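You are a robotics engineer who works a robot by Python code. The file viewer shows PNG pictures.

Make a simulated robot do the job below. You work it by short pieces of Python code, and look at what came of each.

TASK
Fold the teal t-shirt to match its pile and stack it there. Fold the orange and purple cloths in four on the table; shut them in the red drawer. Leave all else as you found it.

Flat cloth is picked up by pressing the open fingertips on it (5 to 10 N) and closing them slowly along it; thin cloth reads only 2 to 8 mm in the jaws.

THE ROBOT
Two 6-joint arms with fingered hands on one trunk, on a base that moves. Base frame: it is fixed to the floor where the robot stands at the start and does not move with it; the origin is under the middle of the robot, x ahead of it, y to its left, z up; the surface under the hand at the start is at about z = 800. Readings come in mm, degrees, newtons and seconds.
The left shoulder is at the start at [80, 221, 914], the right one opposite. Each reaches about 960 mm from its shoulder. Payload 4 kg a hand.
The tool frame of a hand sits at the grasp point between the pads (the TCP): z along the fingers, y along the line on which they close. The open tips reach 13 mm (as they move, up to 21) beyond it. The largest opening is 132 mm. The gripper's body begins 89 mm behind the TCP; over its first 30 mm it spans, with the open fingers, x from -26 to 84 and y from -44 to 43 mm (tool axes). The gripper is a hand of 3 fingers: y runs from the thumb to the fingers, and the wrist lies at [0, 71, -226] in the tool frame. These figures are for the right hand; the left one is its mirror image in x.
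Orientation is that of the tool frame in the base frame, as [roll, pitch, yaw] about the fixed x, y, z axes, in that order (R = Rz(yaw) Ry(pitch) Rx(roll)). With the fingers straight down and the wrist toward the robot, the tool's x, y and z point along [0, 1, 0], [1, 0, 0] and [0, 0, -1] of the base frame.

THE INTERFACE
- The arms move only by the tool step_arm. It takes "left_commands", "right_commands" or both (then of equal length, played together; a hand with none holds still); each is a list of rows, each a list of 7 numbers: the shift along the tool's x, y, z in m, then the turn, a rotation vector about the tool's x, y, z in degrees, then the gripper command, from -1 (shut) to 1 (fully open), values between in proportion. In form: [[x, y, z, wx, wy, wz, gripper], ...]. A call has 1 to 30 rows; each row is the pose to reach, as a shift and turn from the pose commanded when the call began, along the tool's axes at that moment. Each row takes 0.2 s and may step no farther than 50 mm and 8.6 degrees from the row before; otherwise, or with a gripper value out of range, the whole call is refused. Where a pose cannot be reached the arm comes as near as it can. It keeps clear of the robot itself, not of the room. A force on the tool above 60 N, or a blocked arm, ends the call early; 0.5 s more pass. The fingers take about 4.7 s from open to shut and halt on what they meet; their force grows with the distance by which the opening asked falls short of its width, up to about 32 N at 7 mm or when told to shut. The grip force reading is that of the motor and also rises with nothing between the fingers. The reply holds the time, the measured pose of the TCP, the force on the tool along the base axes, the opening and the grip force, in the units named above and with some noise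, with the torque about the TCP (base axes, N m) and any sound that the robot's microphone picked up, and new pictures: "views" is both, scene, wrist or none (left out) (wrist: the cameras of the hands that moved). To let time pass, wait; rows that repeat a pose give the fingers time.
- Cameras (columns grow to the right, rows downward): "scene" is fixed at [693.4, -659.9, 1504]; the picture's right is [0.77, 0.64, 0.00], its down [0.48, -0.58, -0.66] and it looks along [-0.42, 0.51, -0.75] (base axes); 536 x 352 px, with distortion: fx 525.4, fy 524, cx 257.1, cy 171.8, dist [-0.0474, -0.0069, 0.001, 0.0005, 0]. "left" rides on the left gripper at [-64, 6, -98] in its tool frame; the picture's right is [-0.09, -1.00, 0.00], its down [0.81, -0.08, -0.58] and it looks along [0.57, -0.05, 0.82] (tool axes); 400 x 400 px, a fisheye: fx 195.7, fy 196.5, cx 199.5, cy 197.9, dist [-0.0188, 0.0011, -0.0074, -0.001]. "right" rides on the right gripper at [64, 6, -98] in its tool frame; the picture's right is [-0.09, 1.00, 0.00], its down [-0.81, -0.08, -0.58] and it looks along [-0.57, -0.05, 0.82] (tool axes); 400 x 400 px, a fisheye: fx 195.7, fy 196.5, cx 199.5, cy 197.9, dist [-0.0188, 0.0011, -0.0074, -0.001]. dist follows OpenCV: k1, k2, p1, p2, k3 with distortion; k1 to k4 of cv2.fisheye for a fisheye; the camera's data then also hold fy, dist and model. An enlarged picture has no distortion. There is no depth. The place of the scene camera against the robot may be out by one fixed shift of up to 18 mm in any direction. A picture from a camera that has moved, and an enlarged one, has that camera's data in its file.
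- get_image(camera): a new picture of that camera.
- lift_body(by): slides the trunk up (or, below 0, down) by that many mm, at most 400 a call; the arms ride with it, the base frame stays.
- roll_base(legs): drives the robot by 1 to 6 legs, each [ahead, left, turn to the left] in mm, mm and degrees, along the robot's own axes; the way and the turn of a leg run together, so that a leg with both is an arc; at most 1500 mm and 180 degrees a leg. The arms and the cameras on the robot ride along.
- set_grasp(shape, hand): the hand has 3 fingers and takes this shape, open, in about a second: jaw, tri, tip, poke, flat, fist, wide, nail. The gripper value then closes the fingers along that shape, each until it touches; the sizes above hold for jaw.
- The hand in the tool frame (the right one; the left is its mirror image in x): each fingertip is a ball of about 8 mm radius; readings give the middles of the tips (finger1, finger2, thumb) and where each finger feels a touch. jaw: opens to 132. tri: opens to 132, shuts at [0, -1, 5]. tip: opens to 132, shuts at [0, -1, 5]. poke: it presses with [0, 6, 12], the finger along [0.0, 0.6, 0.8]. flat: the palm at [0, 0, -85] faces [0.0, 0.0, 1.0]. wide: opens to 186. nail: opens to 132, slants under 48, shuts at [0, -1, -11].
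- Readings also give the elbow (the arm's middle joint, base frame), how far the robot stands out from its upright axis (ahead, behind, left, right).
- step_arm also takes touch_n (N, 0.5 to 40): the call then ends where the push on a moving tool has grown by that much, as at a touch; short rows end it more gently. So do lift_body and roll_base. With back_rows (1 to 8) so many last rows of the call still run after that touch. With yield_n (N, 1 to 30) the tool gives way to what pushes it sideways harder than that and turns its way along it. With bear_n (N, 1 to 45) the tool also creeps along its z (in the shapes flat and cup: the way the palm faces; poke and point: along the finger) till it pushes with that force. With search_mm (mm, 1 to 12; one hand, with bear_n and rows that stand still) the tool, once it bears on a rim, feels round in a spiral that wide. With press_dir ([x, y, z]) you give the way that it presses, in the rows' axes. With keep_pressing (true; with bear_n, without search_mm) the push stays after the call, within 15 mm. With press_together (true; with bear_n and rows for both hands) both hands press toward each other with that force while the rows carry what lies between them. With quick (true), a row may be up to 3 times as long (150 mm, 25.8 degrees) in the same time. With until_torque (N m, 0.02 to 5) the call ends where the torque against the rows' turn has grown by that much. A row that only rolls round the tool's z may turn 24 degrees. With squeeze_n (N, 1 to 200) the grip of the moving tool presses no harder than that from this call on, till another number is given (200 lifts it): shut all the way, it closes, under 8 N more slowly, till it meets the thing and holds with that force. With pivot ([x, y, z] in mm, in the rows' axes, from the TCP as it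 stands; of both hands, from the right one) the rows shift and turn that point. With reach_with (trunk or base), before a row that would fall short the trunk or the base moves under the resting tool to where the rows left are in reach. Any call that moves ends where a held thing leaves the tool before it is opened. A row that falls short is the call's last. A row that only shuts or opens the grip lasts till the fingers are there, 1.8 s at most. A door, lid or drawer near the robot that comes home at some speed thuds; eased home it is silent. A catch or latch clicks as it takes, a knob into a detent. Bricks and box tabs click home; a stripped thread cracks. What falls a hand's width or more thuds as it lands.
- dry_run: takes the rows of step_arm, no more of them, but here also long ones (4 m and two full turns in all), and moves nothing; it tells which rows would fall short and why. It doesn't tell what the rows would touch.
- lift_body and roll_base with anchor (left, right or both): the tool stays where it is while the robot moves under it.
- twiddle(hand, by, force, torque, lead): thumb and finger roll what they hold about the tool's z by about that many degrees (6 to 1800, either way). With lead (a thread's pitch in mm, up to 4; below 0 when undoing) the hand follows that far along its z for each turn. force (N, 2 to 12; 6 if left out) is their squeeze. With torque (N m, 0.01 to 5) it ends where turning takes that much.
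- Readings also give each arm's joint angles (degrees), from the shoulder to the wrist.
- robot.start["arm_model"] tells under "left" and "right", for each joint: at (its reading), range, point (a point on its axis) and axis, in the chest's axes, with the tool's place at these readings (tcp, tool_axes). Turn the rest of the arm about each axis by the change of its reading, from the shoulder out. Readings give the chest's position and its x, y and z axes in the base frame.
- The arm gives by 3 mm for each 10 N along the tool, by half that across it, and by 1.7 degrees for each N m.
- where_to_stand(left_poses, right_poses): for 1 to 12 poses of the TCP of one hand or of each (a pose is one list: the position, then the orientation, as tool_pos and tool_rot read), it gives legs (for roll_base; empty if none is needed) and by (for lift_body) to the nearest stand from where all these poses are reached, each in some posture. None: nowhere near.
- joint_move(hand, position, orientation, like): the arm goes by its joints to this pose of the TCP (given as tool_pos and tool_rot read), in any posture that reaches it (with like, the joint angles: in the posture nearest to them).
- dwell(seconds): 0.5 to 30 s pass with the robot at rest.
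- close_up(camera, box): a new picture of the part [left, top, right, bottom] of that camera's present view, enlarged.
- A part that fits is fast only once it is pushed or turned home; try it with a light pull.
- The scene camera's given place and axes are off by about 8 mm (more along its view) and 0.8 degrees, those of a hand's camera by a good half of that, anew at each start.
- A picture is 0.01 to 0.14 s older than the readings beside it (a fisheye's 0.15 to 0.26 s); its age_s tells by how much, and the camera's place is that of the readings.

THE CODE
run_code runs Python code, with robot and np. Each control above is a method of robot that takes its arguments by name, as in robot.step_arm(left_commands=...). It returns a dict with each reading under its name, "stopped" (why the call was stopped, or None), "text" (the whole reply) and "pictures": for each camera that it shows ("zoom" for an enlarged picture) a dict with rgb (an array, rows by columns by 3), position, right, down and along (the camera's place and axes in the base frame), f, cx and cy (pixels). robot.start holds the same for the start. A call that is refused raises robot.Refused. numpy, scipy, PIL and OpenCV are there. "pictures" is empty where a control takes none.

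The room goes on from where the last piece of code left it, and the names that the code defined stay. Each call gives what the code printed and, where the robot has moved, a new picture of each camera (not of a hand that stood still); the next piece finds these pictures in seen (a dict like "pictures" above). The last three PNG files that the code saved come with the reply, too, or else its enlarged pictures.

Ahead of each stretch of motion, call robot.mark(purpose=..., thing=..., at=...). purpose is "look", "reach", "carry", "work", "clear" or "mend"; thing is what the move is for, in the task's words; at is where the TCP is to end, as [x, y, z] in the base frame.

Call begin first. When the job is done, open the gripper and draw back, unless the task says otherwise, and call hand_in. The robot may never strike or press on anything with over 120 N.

Request:
begin()

```text
The code runs in /workdir/runs/start0.
clock: 0.0
left_tool_pos: [727.3, 220.1, 352.9]
left_tool_rot: [151.5, 0.0, 89.9]
left_ft_force: [0.0, 0.0, 0.0]
left_moment: [0.0, 0.0, 0.0]
left_gripper_width: 132.0
left_grasp_force: 0.0
left_shape: jaw
left_fingertips: [[-12.6, 74.4, 4.7], [12.3, 73.4, 4.8], [0.6, -74.8, 4.4]]
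left_joint angles: [0.0, 37.8, 0.0, 49.5, 0.0, -98.6, -0.1]
left_elbow: [340.0, 221.0, 641.0]
right_tool_pos: [235.4, -340.6, 977.6]
right_tool_rot: [-179.8, 0.0, 90.0]
right_ft_force: [0.0, 0.0, 0.0]
right_moment: [0.0, 0.0, 0.0]
right_gripper_width: 132.0
right_grasp_force: 0.0
right_shape: jaw
right_fingertips: [[12.0, 74.1, 5.3], [-11.7, 73.5, 4.3], [-0.6, -74.7, 3.7]]
right_joint angles: [28.1, 79.5, 0.0, 127.7, 19.5, 114.9, -13.7]
right_elbow: [411.0, -398.0, 883.0]
trunk travel left (down, up): [-166.0, 674.0]
robot x, y, heading: [-0.5, -3.0, -0.1]
stands out: [810.0, 290.0, 290.0, 470.0]
chest position: [2.9, -0.6, 913.6]
chest axes: [[1.0, 0.0, -0.0032], [0.0, 1.0, 0.0007], [0.0032, -0.0007, 1.0]]
at 0 s; pictures: scene, right, left
```

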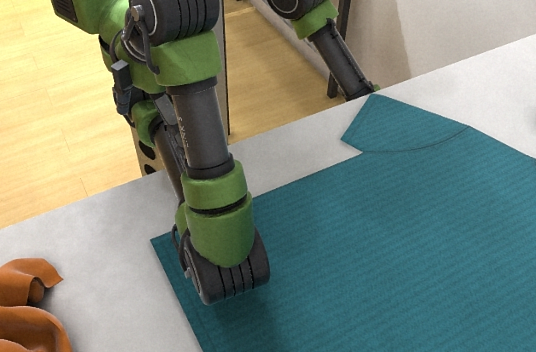

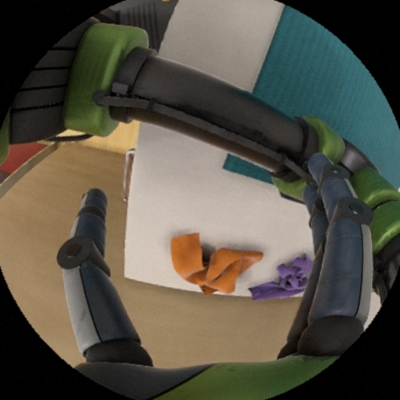

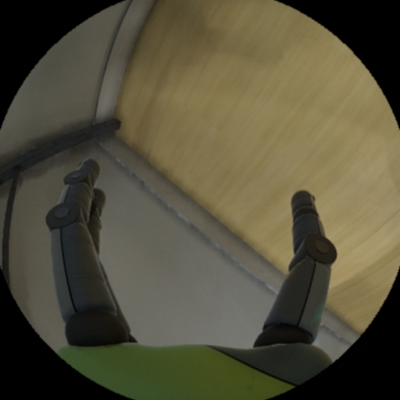

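```python
import pprint
s=robot.start
for k,v in s.items():
    if k not in('pictures','text'): print(k, v)
for k,p in s['pictures'].items():
    print(k,{a:(b if a!='rgb' else b.shape) for a,b in p.items()})
from PIL import Image
for k,p in s['pictures'].items():
    im=Image.fromarray(p['rgb']); im=im.resize((im.width*3,im.height*3),Image.LANCZOS) ; im.save(f'{k}0.png')
```

```text
stopped None
clock 0.0
left_tool_pos [727.3, 220.1, 352.9]
left_tool_rot [151.5, 0.0, 89.9]
left_ft_force [0.0, 0.0, 0.0]
left_moment [0.0, 0.0, 0.0]
left_gripper_width 132.0
left_grasp_force 0.0
left_shape jaw
left_fingertips [[-12.6, 74.4, 4.7], [12.3, 73.4, 4.8], [0.6, -74.8, 4.4]]
left_joint angles [0.0, 37.8, 0.0, 49.5, 0.0, -98.6, -0.1]
left_elbow [340.0, 221.0, 641.0]
right_tool_pos [235.4, -340.6, 977.6]
right_tool_rot [-179.8, 0.0, 90.0]
right_ft_force [0.0, 0.0, 0.0]
right_moment [0.0, 0.0, 0.0]
right_gripper_width 132.0
right_grasp_force 0.0
right_shape jaw
right_fingertips [[12.0, 74.1, 5.3], [-11.7, 73.5, 4.3], [-0.6, -74.7, 3.7]]
right_joint angles [28.1, 79.5, 0.0, 127.7, 19.5, 114.9, -13.7]
right_elbow [411.0, -398.0, 883.0]
trunk travel left (down, up) [-166.0, 674.0]
robot x, y, heading [-0.5, -3.0, -0.1]
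stands out [810.0, 290.0, 290.0, 470.0]
chest position [2.9, -0.6, 913.6]
chest axes [[1.0, 0.0, -0.0032], [0.0, 1.0, 0.0007], [0.0032, -0.0007, 1.0]]
arm_model {'left': {'at': [-0.02, 37.85, 0.0, 49.48, 0.02, -98.64, -0.09], 'range': [[-107.0, 107.0], [-66.0, 124.0], [0.0, 0.0], [2.0, 147.0], [-164.0, 164.0], [-115.0, 115.0], [-172.0, 172.0]], 'point': [[76.8, 221.5, 103.8], [77.1, 221.4, 0.2], [146.4, 221.3, -88.4], [338.0, 221.1, -271.8], [445.7, 221.1, -314.4], [678.1, 221.0, -324.5], [664.5, 220.9, -393.2]], 'axis': [[-0.0032, 0.0007, 1.0], [-0.0004, -1.0, 0.0007], [0.0, 0.0, 0.0], [-0.0004, -1.0, 0.0007], [-0.9991, 0.0004, 0.0435], [-0.0004, -1.0, 0.001], [0.193, 0.0009, 0.9812]], 'slides': [False, False, False, False, False, False, False], 'tcp': [725.1, 220.6, -556.2], 'tool_axes': [[0.002, 1.0, -0.0013], [0.8757, -0.0012, 0.4829], [0.4829, -0.0021, -0.8757]]}, 'right': {'at': [28.08, 79.54, 0.0, 127.72, 19.54, 114.94, -13.72], 'range': [[-107.0, 107.0], [-66.0, 124.0], [0.0, 0.0], [2.0, 147.0], [-164.0, 164.0], [-115.0, 115.0], [-172.0, 172.0]], 'point': [[76.8, -220.2, 104.1], [77.1, -220.2, 0.5], [174.8, -272.3, -19.5], [408.6, -397.1, -29.1], [393.8, -389.3, 85.6], [299.2, -339.0, 292.0], [254.3, -339.1, 238.2]], 'axis': [[0.0032, -0.0007, -1.0], [-0.4707, -0.8823, -0.0009], [0.0, 0.0, 0.0], [-0.4707, -0.8823, -0.0009], [-0.4069, 0.2162, 0.8875], [-0.1818, -0.9713, 0.1532], [-0.6401, -0.0014, -0.7683]], 'slides': [False, False, False, False, False, False, False], 'tcp': [229.2, -339.4, 66.1], 'tool_axes': [[-0.0004, 1.0, -0.0015], [1.0, 0.0004, 0.0034], [0.0034, -0.0015, -1.0]]}}
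scene {'position': array([ 693.4, -659.9, 1504. ]), 'right': array([0.7705, 0.6375, 0.    ]), 'down': array([ 0.4793, -0.5793, -0.6594]), 'along': array([-0.4203,  0.508 , -0.7518]), 'f': 525.4, 'cx': 257.1, 'cy': 171.8, 'fy': 524.0, 'dist': array([-0.0474, -0.0069,  0.001 ,  0.0005,  0.    ]), 'model': 'radial', 'age_s': 0.123, 'rgb': (352, 536, 3)}
right {'position': array([ 240.9, -277.4, 1075.6]), 'right': array([ 0.9958, -0.0917, -0.0039]), 'down': array([-0.0729, -0.8155,  0.5743]), 'along': array([-0.0559, -0.5715, -0.8187]), 'f': 195.7, 'cx': 199.5, 'cy': 197.9, 'fy': 196.5, 'dist': array([-0.0188,  0.0011, -0.0074, -0.001 ]), 'model': 'fisheye', 'age_s': 0.164, 'rgb': (400, 400, 3)}
left {'position': array([685.5, 156.9, 442.6]), 'right': array([-0.8755, -0.0909, -0.4744]), 'down': array([-0.3396,  0.8143,  0.4707]), 'along': array([ 0.3436,  0.5732, -0.7439]), 'f': 195.7, 'cx': 199.5, 'cy': 197.9, 'fy': 196.5, 'dist': array([-0.0188,  0.0011, -0.0074, -0.001 ]), 'model': 'fisheye', 'age_s': 0.175, 'rgb': (400, 400, 3)}
at 0 s; pictures: scene0.png, right0.png, left0.png
```

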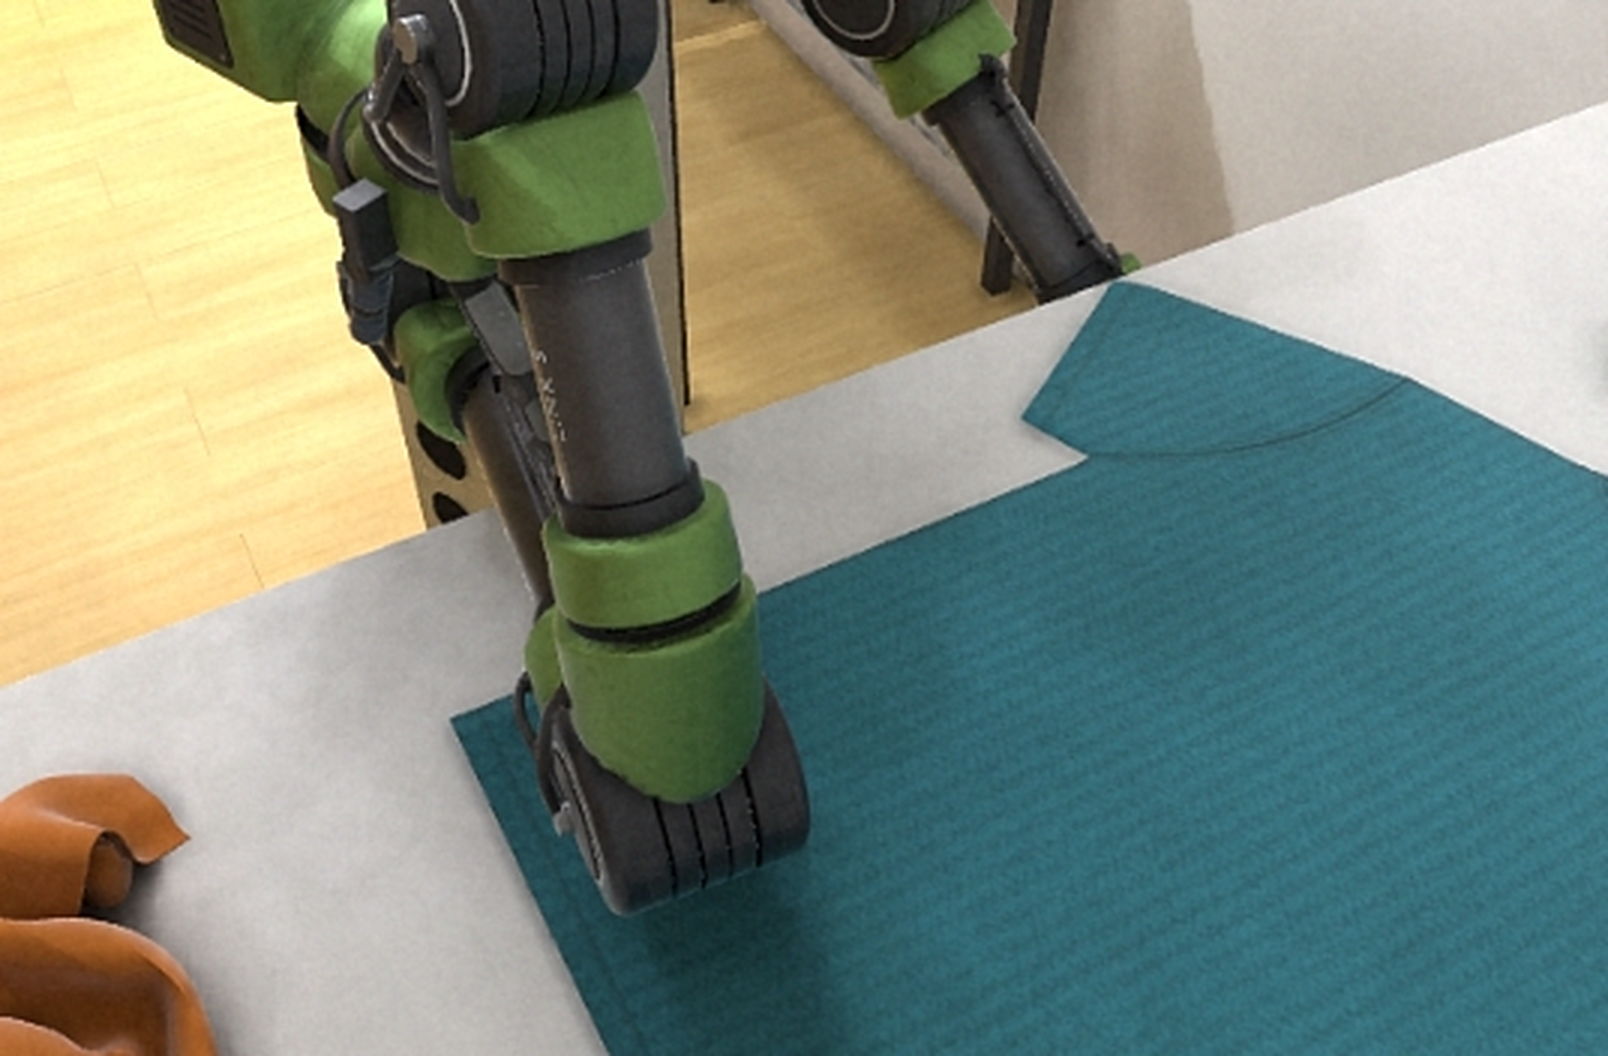

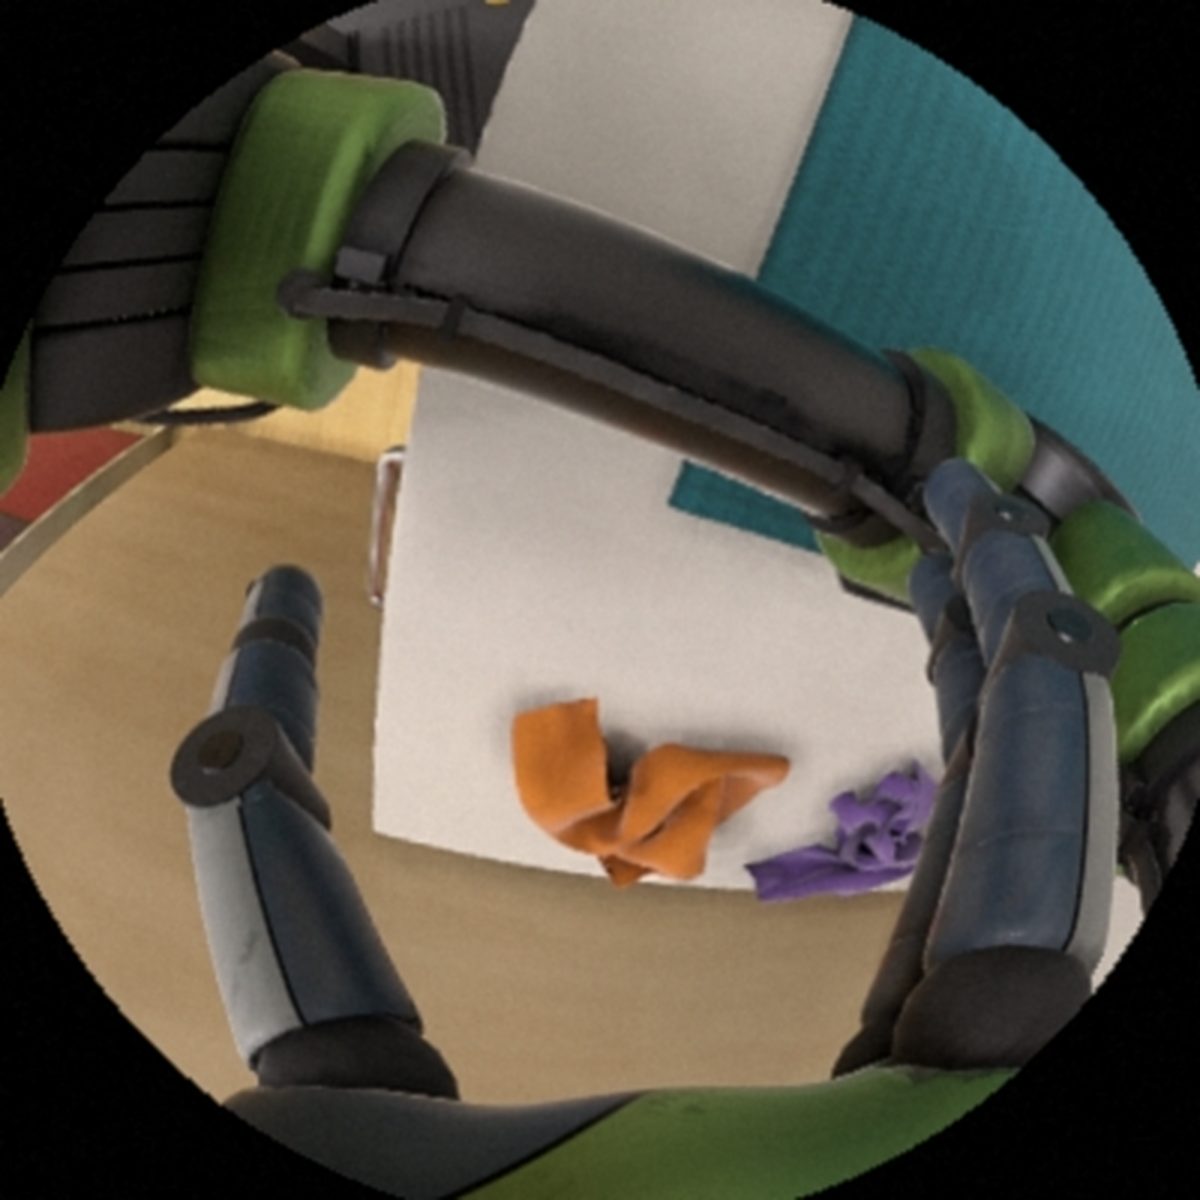

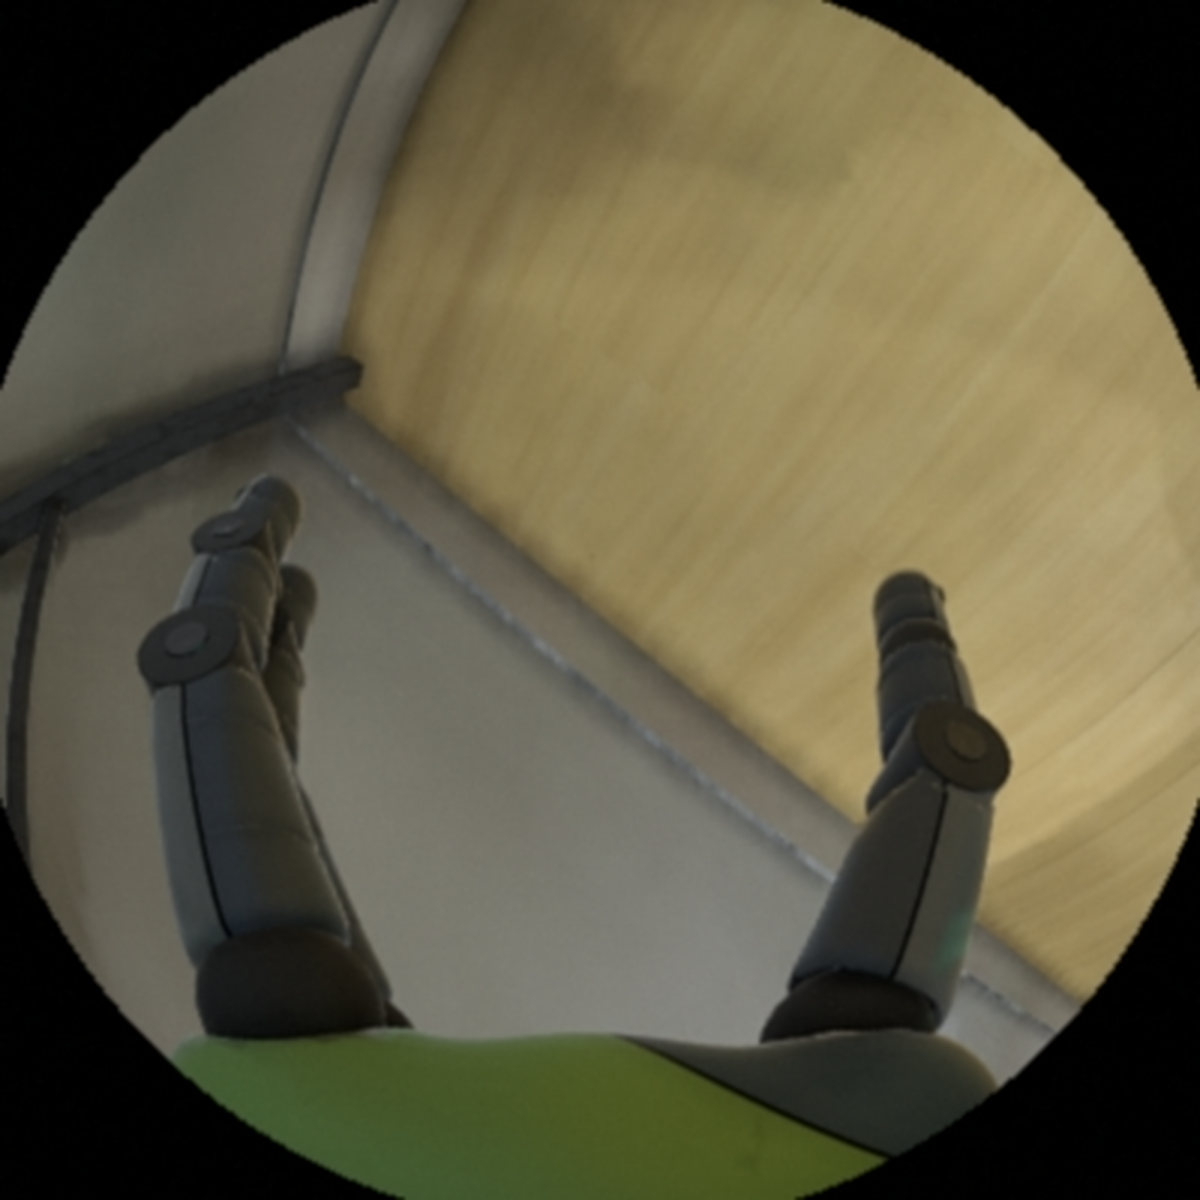

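```python
import cv2, numpy as np
from scipy.spatial.transform import Rotation as Ro
from PIL import Image, ImageDraw
np.set_printoptions(precision=1,suppress=True,linewidth=160)
def proj(p,P):
    P=np.asarray(P,float); sh=P.shape[:-1]; d=P.reshape(-1,3)-np.array(p['position'])
    x=d@np.array(p['right']); y=d@np.array(p['down']); z=d@np.array(p['along'])
    fx=p['f']; fy=p.get('fy',fx); m=p.get('model',None); k=p.get('dist',None)
    if m=='fisheye':
        r=np.hypot(x,y); th=np.arctan2(r,z); t2=th*th
        td=th*(1+k[0]*t2+k[1]*t2**2+k[2]*t2**3+k[3]*t2**4)
        u=fx*td*x/np.maximum(r,1e-9)+p['cx']; v=fy*td*y/np.maximum(r,1e-9)+p['cy']
        bad=th>1.35
    else:
        zz=np.maximum(z,1e-6); a=x/zz;b=y/zz; bad=z<=1
        if k is not None and m is not None:
            r2=a*a+b*b; bad|=r2>1.0
            c=1+k[0]*r2+k[1]*r2**2+k[4]*r2**3
            a,b=a*c+2*k[2]*a*b+k[3]*(r2+2*a*a), b*c+k[2]*(r2+2*b*b)+2*k[3]*a*b
        u=fx*a+p['cx']; v=fy*b+p['cy']
    u=np.where(bad,-1e4,u); v=np.where(bad,-1e4,v)
    return np.stack([u,v],-1).reshape(*sh,2)
def ray(p,u,v):
    fx=p['f']; fy=p.get('fy',fx); m=p.get('model',None); k=p.get('dist',None)
    a=(u-p['cx'])/fx; b=(v-p['cy'])/fy
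    if m=='fisheye':
        td=np.hypot(a,b); th=td
        for _ in range(30):
            t2=th*th; th=td/(1+k[0]*t2+k[1]*t2**2+k[2]*t2**3+k[3]*t2**4)
        d=np.array([np.sin(th)*a/max(td,1e-9),np.sin(th)*b/max(td,1e-9),np.cos(th)])
    else:
        if m is not None and k is not None:
            q=cv2.undistortPoints(np.array([[[u,v]]],float),np.array([[fx,0,p['cx']],[0,fy,p['cy']],[0,0,1]]),np.array(k))[0,0]; a,b=q
        d=np.array([a,b,1.]); d/=np.linalg.norm(d)
    return d[0]*np.array(p['right'])+d[1]*np.array(p['down'])+d[2]*np.array(p['along'])
def hit(p,u,v,z=800):
    d=ray(p,u,v); o=np.array(p['position']); return o+d*(z-o[2])/d[2]
def tri(*obs):
    A=np.zeros((3,3));b=np.zeros(3)
    for p,u,v in obs:
        d=ray(p,u,v); M=np.eye(3)-np.outer(d,d); A+=M; b+=M@np.array(p['position'])
    X=np.linalg.solve(A,b)
    return X,[float(np.linalg.norm(np.cross(X-np.array(p['position']),ray(p,u,v)))) for p,u,v in obs]
def ortho(p,xr=(0,1100),yr=(-1000,800),z=800,s=0.8,name=None,grid=100):
    # up = +x, left = +y
    xs=np.arange(xr[1],xr[0],-1/s); ys=np.arange(yr[1],yr[0],-1/s)
    X,Y=np.meshgrid(xs,ys,indexing='ij'); P=np.stack([X,Y,np.full_like(X,z)],-1)
    uv=proj(p,P).astype(np.float32)
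    im=cv2.remap(p['rgb'],uv[...,0],uv[...,1],cv2.INTER_CUBIC,borderValue=0)
    if name:
        o=im.copy(); g=o.copy()
        for x in range(int(np.ceil(xr[0]/grid))*grid,int(xr[1])+1,grid):
            r=int(round((xr[1]-x)*s)); cv2.line(g,(0,r),(o.shape[1],r),(255,255,0),1)
        for y in range(int(np.ceil(yr[0]/grid))*grid,int(yr[1])+1,grid):
            c=int(round((yr[1]-y)*s)); cv2.line(g,(c,0),(c,o.shape[0]),(255,255,0),1)
        o=cv2.addWeighted(o,0.7,g,0.3,0)
        for x in range(int(np.ceil(xr[0]/grid))*grid,int(xr[1])+1,grid):
            r=int(round((xr[1]-x)*s)); cv2.putText(o,str(x),(2,r-2),0,0.45,(255,0,0),1,cv2.LINE_AA)
        for y in range(int(np.ceil(yr[0]/grid))*grid,int(yr[1])+1,grid):
            c=int(round((yr[1]-y)*s)); cv2.putText(o,str(y),(c+2,14),0,0.45,(255,0,0),1,cv2.LINE_AA)
        Image.fromarray(o).save(name)
    return im
def big(p,name,k=3):
    im=Image.fromarray(p['rgb']); im.resize((im.width*k,im.height*k),Image.LANCZOS).save(name)
P0=robot.start['pictures']
ortho(P0['scene'],name='o1.png');ortho(P0['right'],xr=(-200,1100),yr=(-1200,400),name='o2.png');
```

```text
at 0 s; pictures: o1.png, o2.png
```

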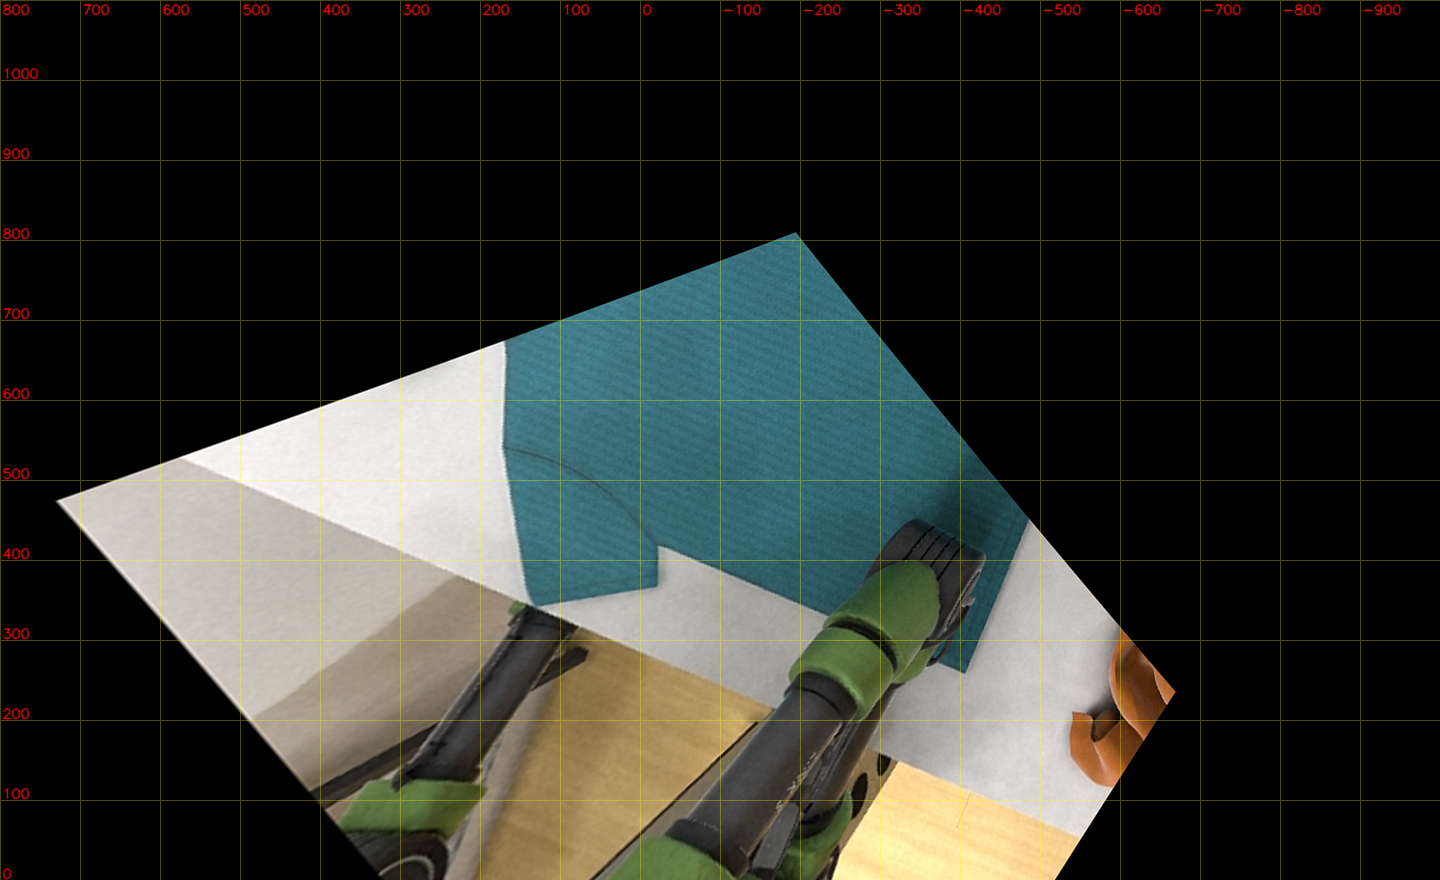

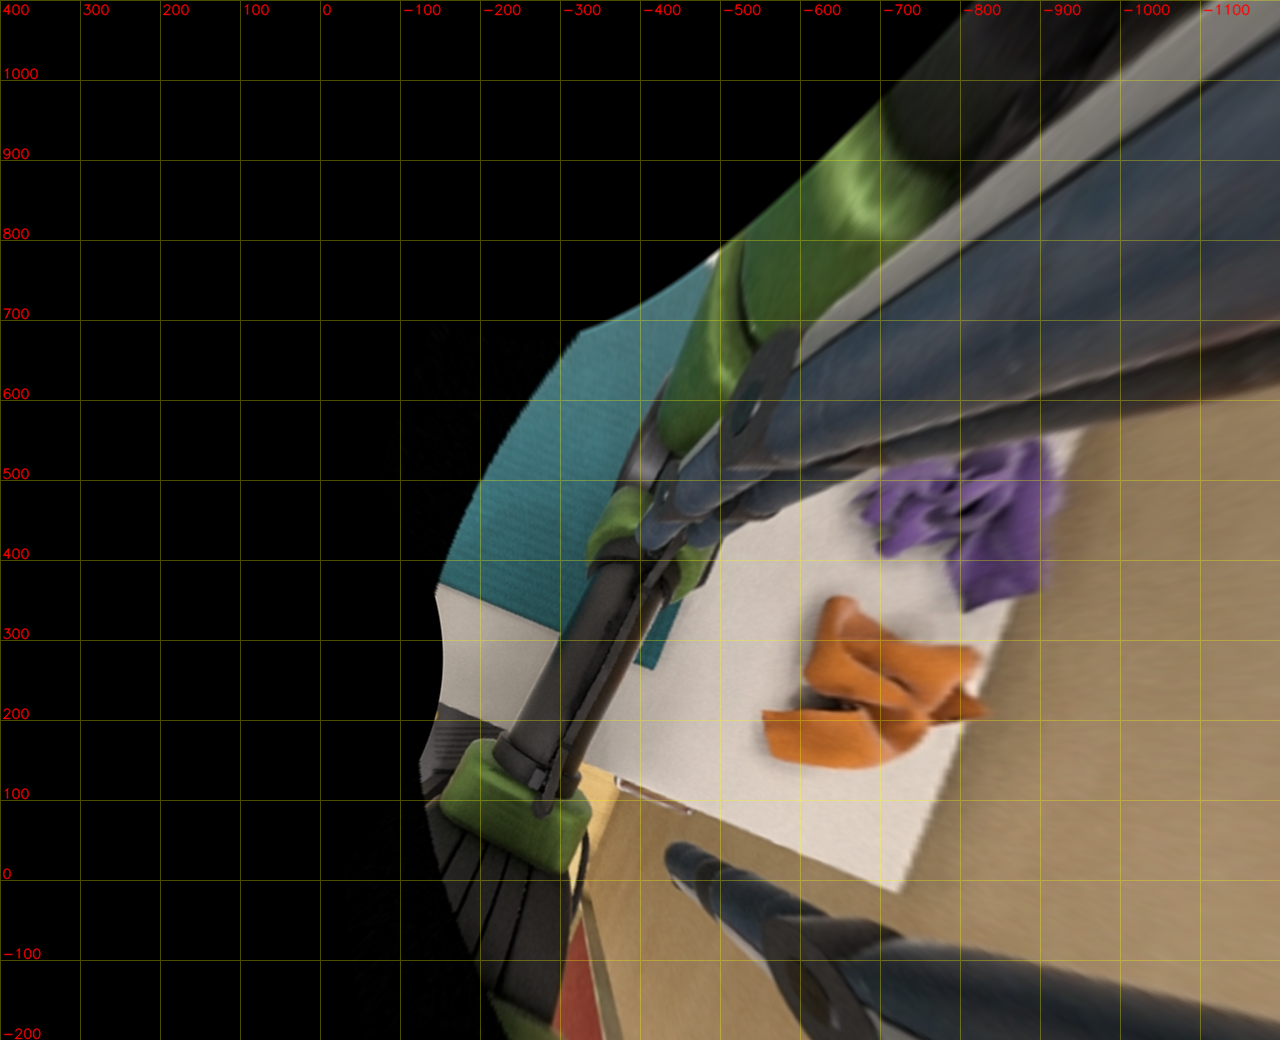

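```python
kw=dict(xr=(-1500,2000),yr=(-1800,1800),z=0,s=0.3,grid=250)
ortho(P0['scene'],name='o1.png',**kw);ortho(P0['left'],name='o2.png',**kw);ortho(P0['right'],name='o3.png',**kw);
```

```text
at 0 s; pictures: o1.png, o2.png, o3.png
```

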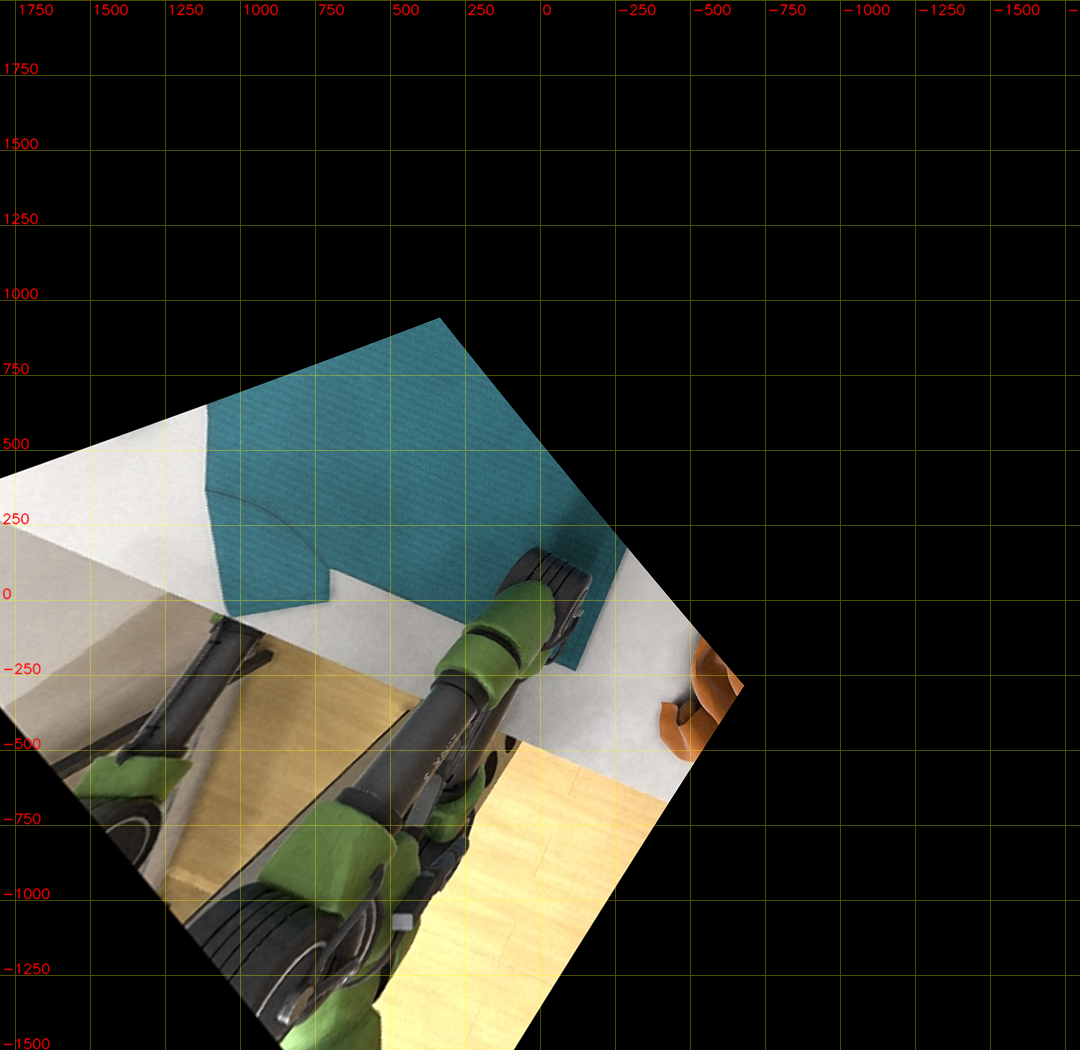

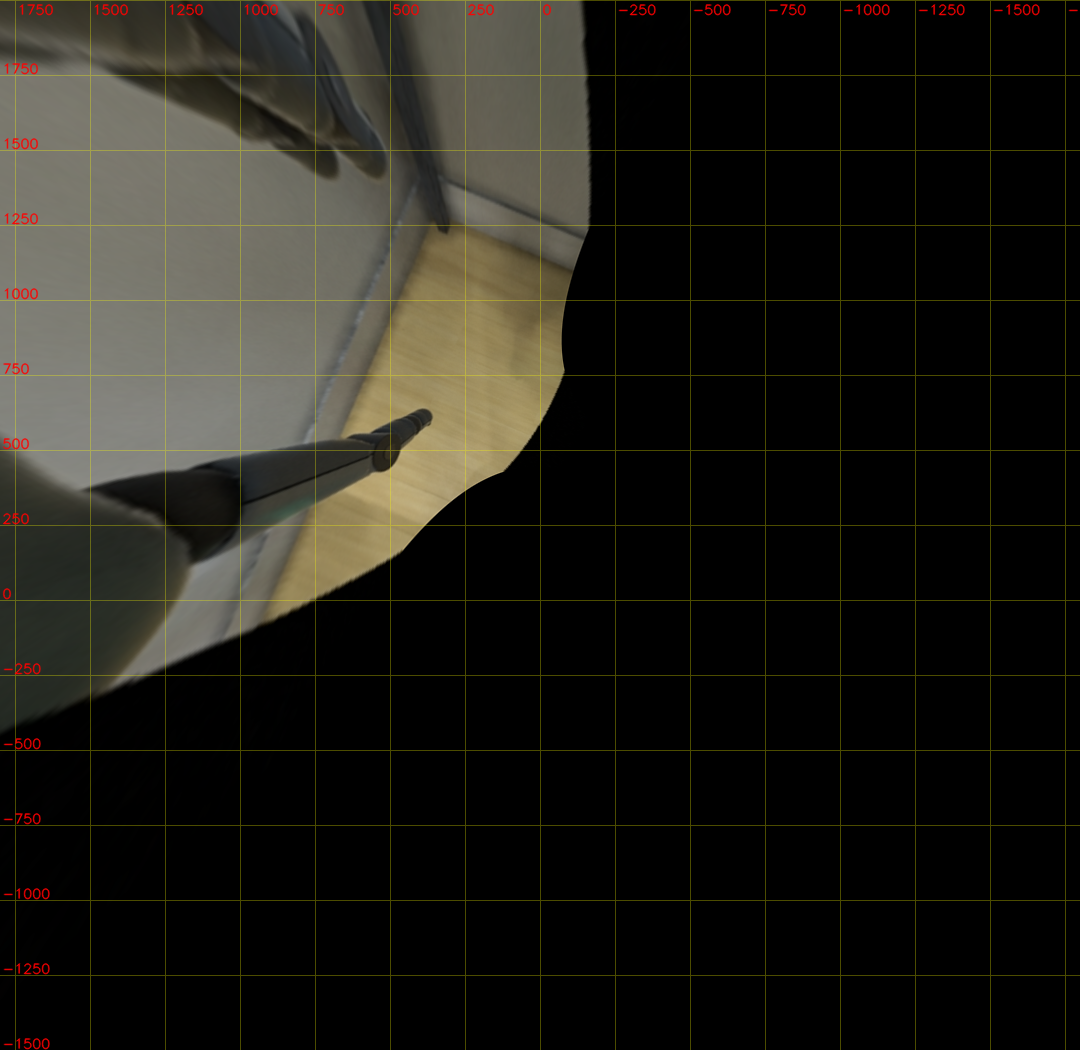

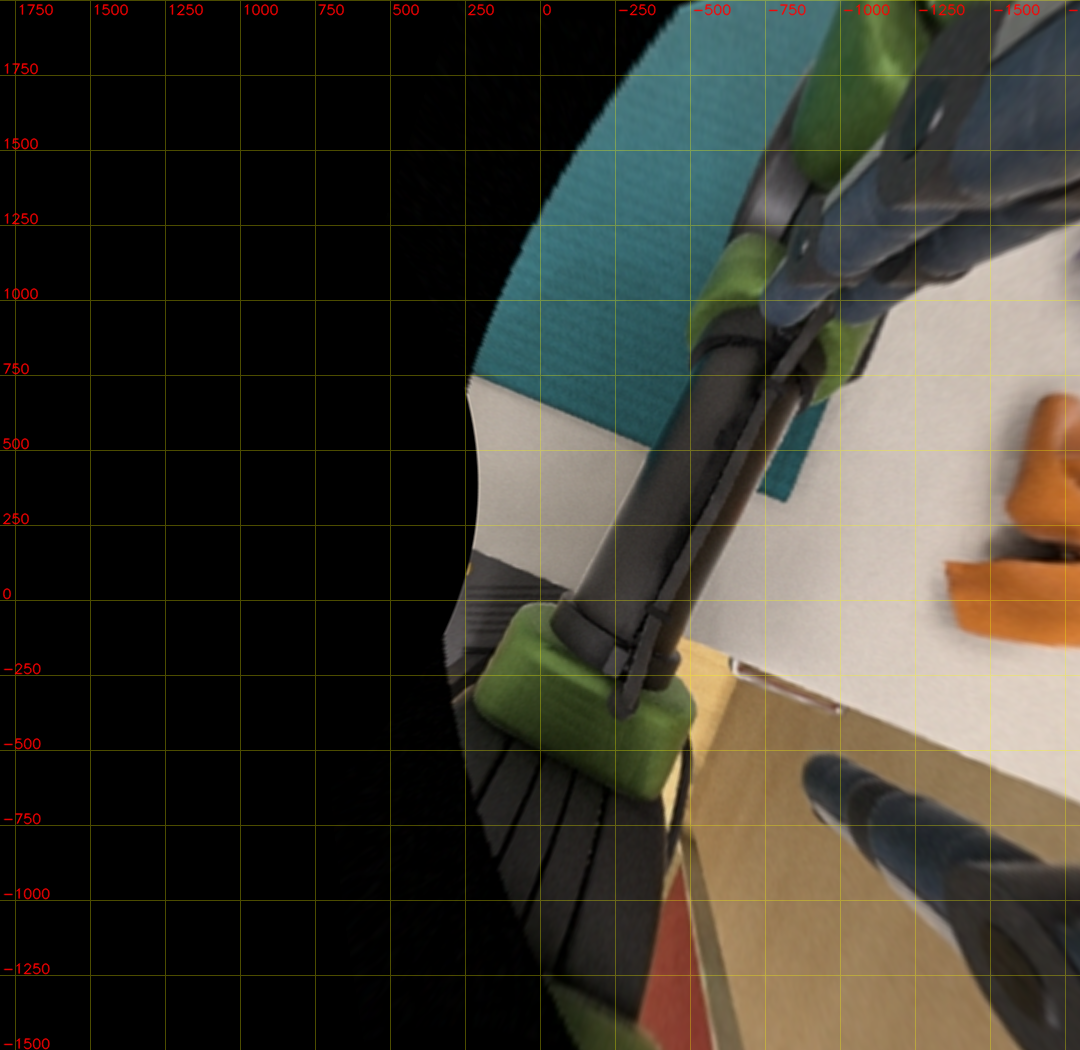

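```python
for i,b in enumerate([[70,110,190,230],[150,200,330,330],[0,90,120,220]]):
    r=robot.close_up(camera='right',box=b); z=r['pictures']['zoom']; print({a:(b if a!='rgb' else b.shape) for a,b in z.items()}); big(z,f'z{i}.png',2)
```

```text
{'position': array([ 240.9, -277.4, 1075.6]), 'right': array([ 1. , -0.1, -0. ]), 'down': array([-0.1, -0.8,  0.6]), 'along': array([-0.1, -0.6, -0.8]), 'f': 486.9, 'cx': 423.6, 'cy': 295.1, 'age_s': 0.164, 'rgb': (400, 400, 3)}
{'position': array([ 240.9, -277.4, 1075.6]), 'right': array([ 1. , -0.1, -0. ]), 'down': array([-0.1, -0.8,  0.6]), 'along': array([-0.1, -0.6, -0.8]), 'f': 298.4, 'cx': 93.2, 'cy': 43.7, 'age_s': 0.164, 'rgb': (400, 400, 3)}
{'position': array([ 240.9, -277.4, 1075.6]), 'right': array([ 1. , -0.1, -0. ]), 'down': array([-0.1, -0.8,  0.6]), 'along': array([-0.1, -0.6, -0.8]), 'f': 171.0, 'cx': 366.5, 'cy': 366.5, 'age_s': 0.164, 'rgb': (400, 400, 3)}
at 0 s; pictures: z0.png, z1.png, z2.png
```

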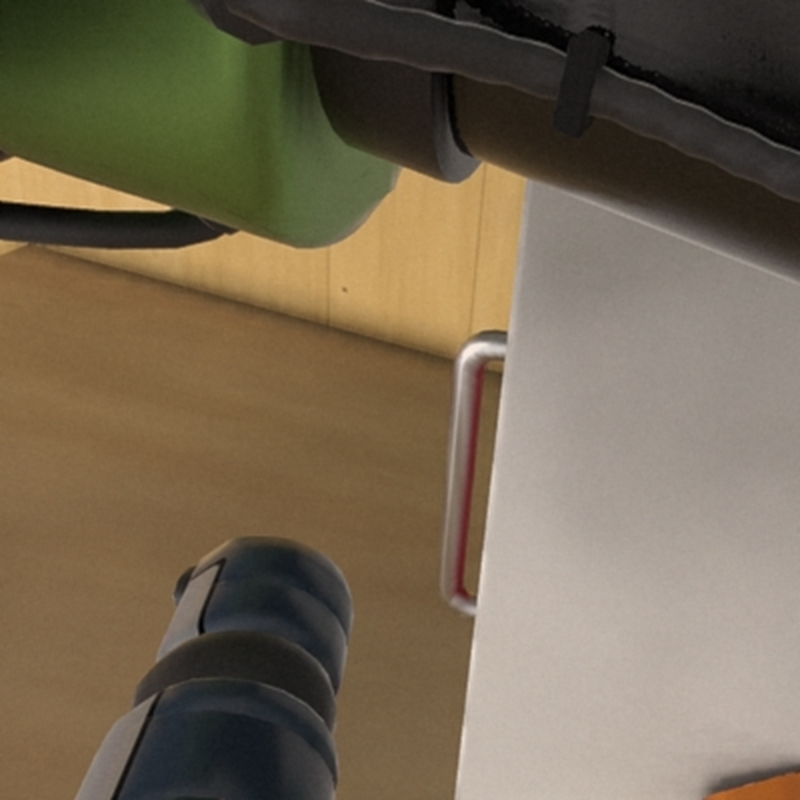

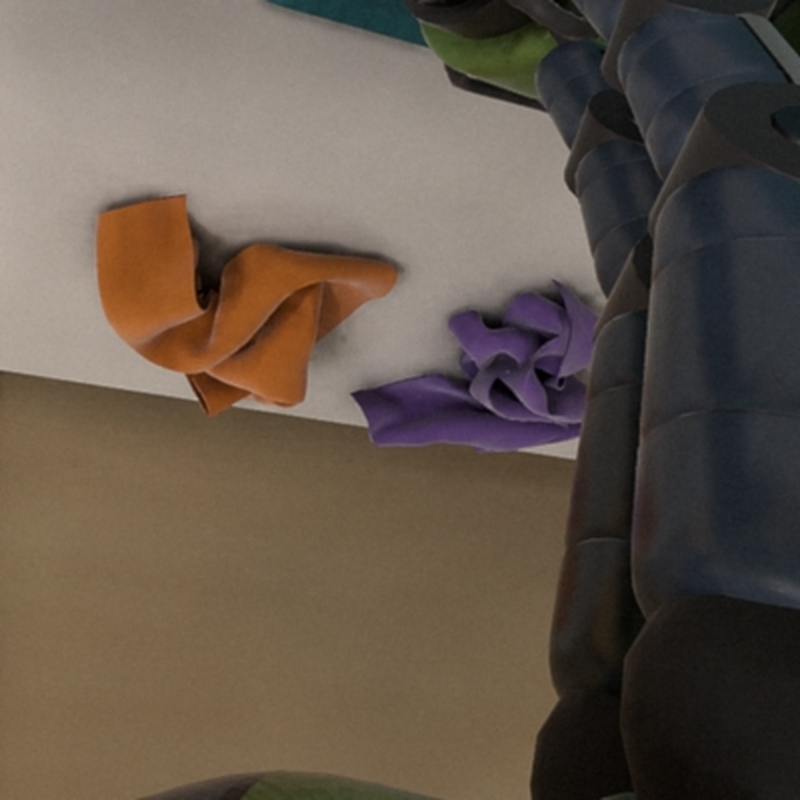

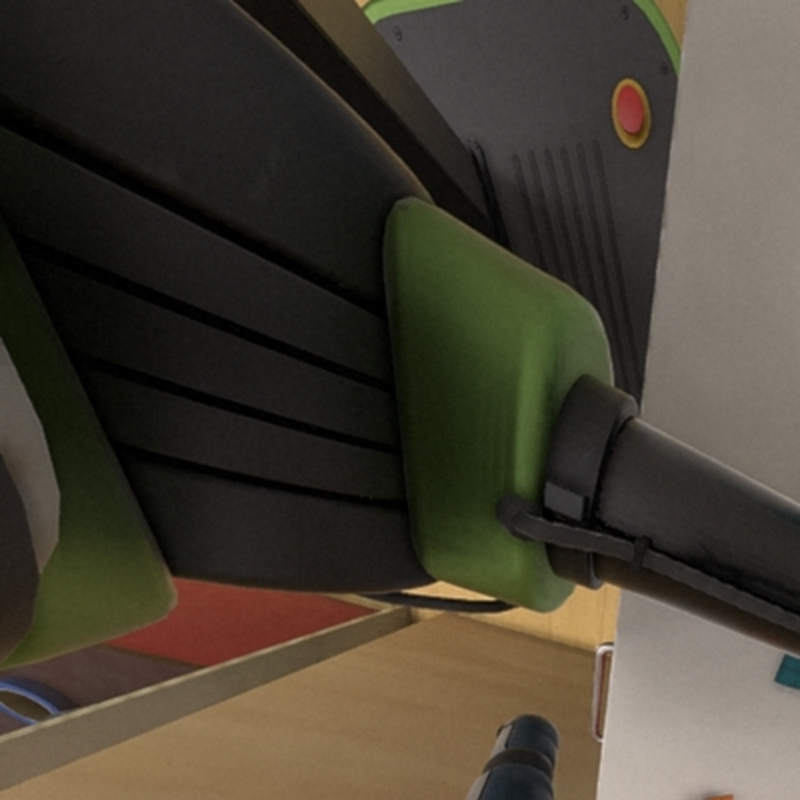

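```python
from scipy.optimize import least_squares
AM=robot.start['arm_model']
TH=np.radians(-23.0)
RT=np.array([[np.cos(TH),-np.sin(TH),0],[np.sin(TH),np.cos(TH),0],[0,0,1]])  # table->base
def T2B(p): return np.asarray(p,float)@RT.T
def B2T(p): return np.asarray(p,float)@RT
JI=[0,1,3,4,5,6]
def _rot(a,t):
    K=np.array([[0,-a[2],a[1]],[a[2],0,-a[0]],[-a[1],a[0],0]]); return np.eye(3)+np.sin(t)*K+(1-np.cos(t))*K@K
_M={h:dict(at=np.array(AM[h]['at']),pt=np.array(AM[h]['point']),ax=[np.array(a)/max(np.linalg.norm(a),1e-9) for a in AM[h]['axis']],tcp=np.array(AM[h]['tcp']),R=Ro.from_matrix(np.array(AM[h]['tool_axes']).T).as_matrix(),rng=np.array(AM[h]['range'])) for h in AM}
def fk(h,q):
    m=_M[h]; R=np.eye(3); t=np.zeros(3); pts=[]
    for j in range(7):
        pts.append(R@m['pt'][j]+t)
        if j==2: continue
        Rj=_rot(m['ax'][j],np.radians(q[j]-m['at'][j])); tj=m['pt'][j]-Rj@m['pt'][j]
        t=R@tj+t; R=R@Rj
    return R@m['tcp']+t, R@m['R'], np.array(pts)
def ik(h,p,R,q0):
    m=_M[h]; lo=m['rng'][JI,0]; hi=m['rng'][JI,1]
    def f(x):
        q=np.zeros(7); q[JI]=x; pp,RR,_=fk(h,q)
        return np.r_[pp-p,200*Ro.from_matrix(RR@R.T).as_rotvec()]
    x0=np.clip(np.array(q0,float)[JI],lo+1e-3,hi-1e-3)
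    s=least_squares(f,x0,bounds=(lo,hi),xtol=1e-6,ftol=1e-6,max_nfev=60)
    q=np.zeros(7); q[JI]=s.x
    return q,float(np.linalg.norm(s.fun))
def ikall(h,p,R):
    out=[]
    for j4 in(-120,-60,0,60,120):
        for j5 in(-70,70):
            for j6 in(-120,0,120):
                q,e=ik(h,p,R,[0,50,0,60,j4,j5,j6])
                if e<1 and not any(np.abs(q-o).max()<2 for o in out): out.append(q)
    return out
def Rdown(yaw):  # fingers down, tool y (thumb->fingers) at this heading (deg)
    a=np.radians(yaw); y=np.array([np.cos(a),np.sin(a),0]); z=np.array([0,0,-1.]); return np.stack([np.cross(y,z),y,z],1)
for h in('left','right'):
    print(h,fk(h,[0,84,0,2,0,0,0]))
for yaw in (0,45,90,135,180,-135,-90,-45):
    for h,y in(('left',220),('right',-220)):
        print(h,yaw,[q[JI].round() for q in ikall(h,np.array([550,y,-500.]),Rdown(yaw))])
```

```text
left (array([1016.6,  221.4,   15.4]), array([[ 0. , -0.6,  0.8],
       [ 1. ,  0. ,  0. ],
       [-0. ,  0.8,  0.6]]), array([[ 76.8, 221.5, 103.8],
       [ 77.1, 221.4,   0.2],
       [189. , 221.4, -11.2],
       [454. , 221.4,  -0.1],
       [560.7, 221.4, -45.2],
       [792.8, 221.4, -60.7],
       [862.7, 221.3, -65.4]]))
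right (array([1016.7, -220.3,   15.6]), array([[ 0. , -0.6,  0.8],
       [ 1. ,  0. ,  0. ],
       [-0. ,  0.8,  0.6]]), array([[  76.8, -220.2,  104.1],
       [  77.1, -220.2,    0.5],
       [ 189. , -220.2,  -10.8],
       [ 454. , -220.3,    0.2],
       [ 560.7, -220.3,  -45. ],
       [ 792.7, -220.3,  -60.5],
       [ 862.7, -220.3,  -65.2]]))
left 0 []
right 0 []
left 45 []
right 45 []
left 90 [array([   8.,   16.,   93., -138.,  110.,  -84.]), array([   8.,   16.,   92.,   42., -110.,   96.])]
right 90 [array([  -9.,   16.,   92.,  -42., -110.,  -96.]), array([ -9.,  16.,  92., 138., 110.,  84.])]
left 135 [array([   7.,    8.,  103., -150.,   85.,  -47.]), array([  7.,   8., 103.,  30., -85., 133.])]
right 135 [array([  -7.,    8.,  103.,  -30.,  -85., -133.]), array([ -7.,   8., 103., 150.,  85.,  47.])]
left 180 []
right 180 []
left -135 [array([  -7.,    8.,  103.,  -31.,  -85., -133.]), array([ -7.,   8., 103., 149.,  85.,  47.])]
right -135 [array([   7.,    8.,  103., -150.,   85.,  -47.]), array([  7.,   8., 103.,  30., -85., 133.])]
left -90 [array([  -9.,   16.,   92.,  -42., -110.,  -96.]), array([ -9.,  16.,  92., 138., 110.,  84.])]
right -90 [array([   8.,   16.,   92., -138.,  110.,  -84.]), array([   8.,   16.,   92.,   42., -110.,   96.])]
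left -45 []
right -45 []
at 0 s; pictures: none, as the robot has not moved
```

```python
def yawrange(h,p,tilt=0):
    ok=[]
    for yaw in range(0,181,10):
        R=Ro.from_rotvec([0,-np.radians(tilt),0]).as_matrix()@Rdown(yaw)
        q,e=ik(h,np.array(p,float),R,[0,30,0,70,35*np.sin(np.radians(yaw)),-95,yaw*0.95])
        ok.append('#' if e<1 else '.')
    return ''.join(ok)
for z in(-400,-500,-600,-700,-780):
    print('z',z)
    for r in(200,300,400,500,600,700,800):
        print('  ',r,yawrange('left',[r,221,z]),yawrange('left',[r,221,z+150]),' tilt20',yawrange('left',[r,221,z],20))
```

```text
z -400
   200 ................... ...................  tilt20 ...................
   300 ................... ...................  tilt20 ...................
   400 ............######. ...................  tilt20 .........#########.
   500 ...........#######. ...................  tilt20 .........#########.
   600 ..........########. .............####..  tilt20 ........##########.
   700 ........##########. ...........#######.  tilt20 ......############.
   800 ............######. ..........########.  tilt20 ....##############.
z -500
   200 ..........########. ...................  tilt20 ...........###.....
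   300 ..........########. ...................  tilt20 .......###########.
   400 ..........########. .............#####.  tilt20 .......###########.
   500 .........#########. ............######.  tilt20 .......###########.
   600 ........##########. ...........#######.  tilt20 ......############.
   700 ......############. .........#########.  tilt20 ..################.
   800 ...............###. ...........#######.  tilt20 ........##########.
z -600
   200 ........##########. ...................  tilt20 ###############...#
   300 ........##########. ...........#####...  tilt20 ##################.
   400 .......###########. ...........#######.  tilt20 ...###############.
   500 .......###########. ..........########.  tilt20 ...###############.
   600 ....##############. .........#########.  tilt20 ##################.
   700 ..........########. ...#..############.  tilt20 ##################.
   800 ................... .............#####.  tilt20 ..............####.
z -700
   200 ..################. .........#########.  tilt20 ###############..##
   300 ....##############. .........#########.  tilt20 ###################
   400 ....##############. .........#########.  tilt20 ##################.
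   500 ##################. ........##########.  tilt20 ##################.
   600 ........##########. ......############.  tilt20 ##################.
   700 ................... ........##########.  tilt20 ............######.
   800 ................... ...................  tilt20 ...................
z -780
   200 ##################. .......###########.  tilt20 ###############..#.
   300 ##################. .......###########.  tilt20 #################..
   400 ##################. .......###########.  tilt20 ###################
   500 ......############. ......############.  tilt20 ###################
   600 ................##. ##################.  tilt20 ..........#######..
   700 ................... ............######.  tilt20 ...................
   800 ................... ...................  tilt20 ...................
at 0 s; pictures: none, as the robot has not moved
```

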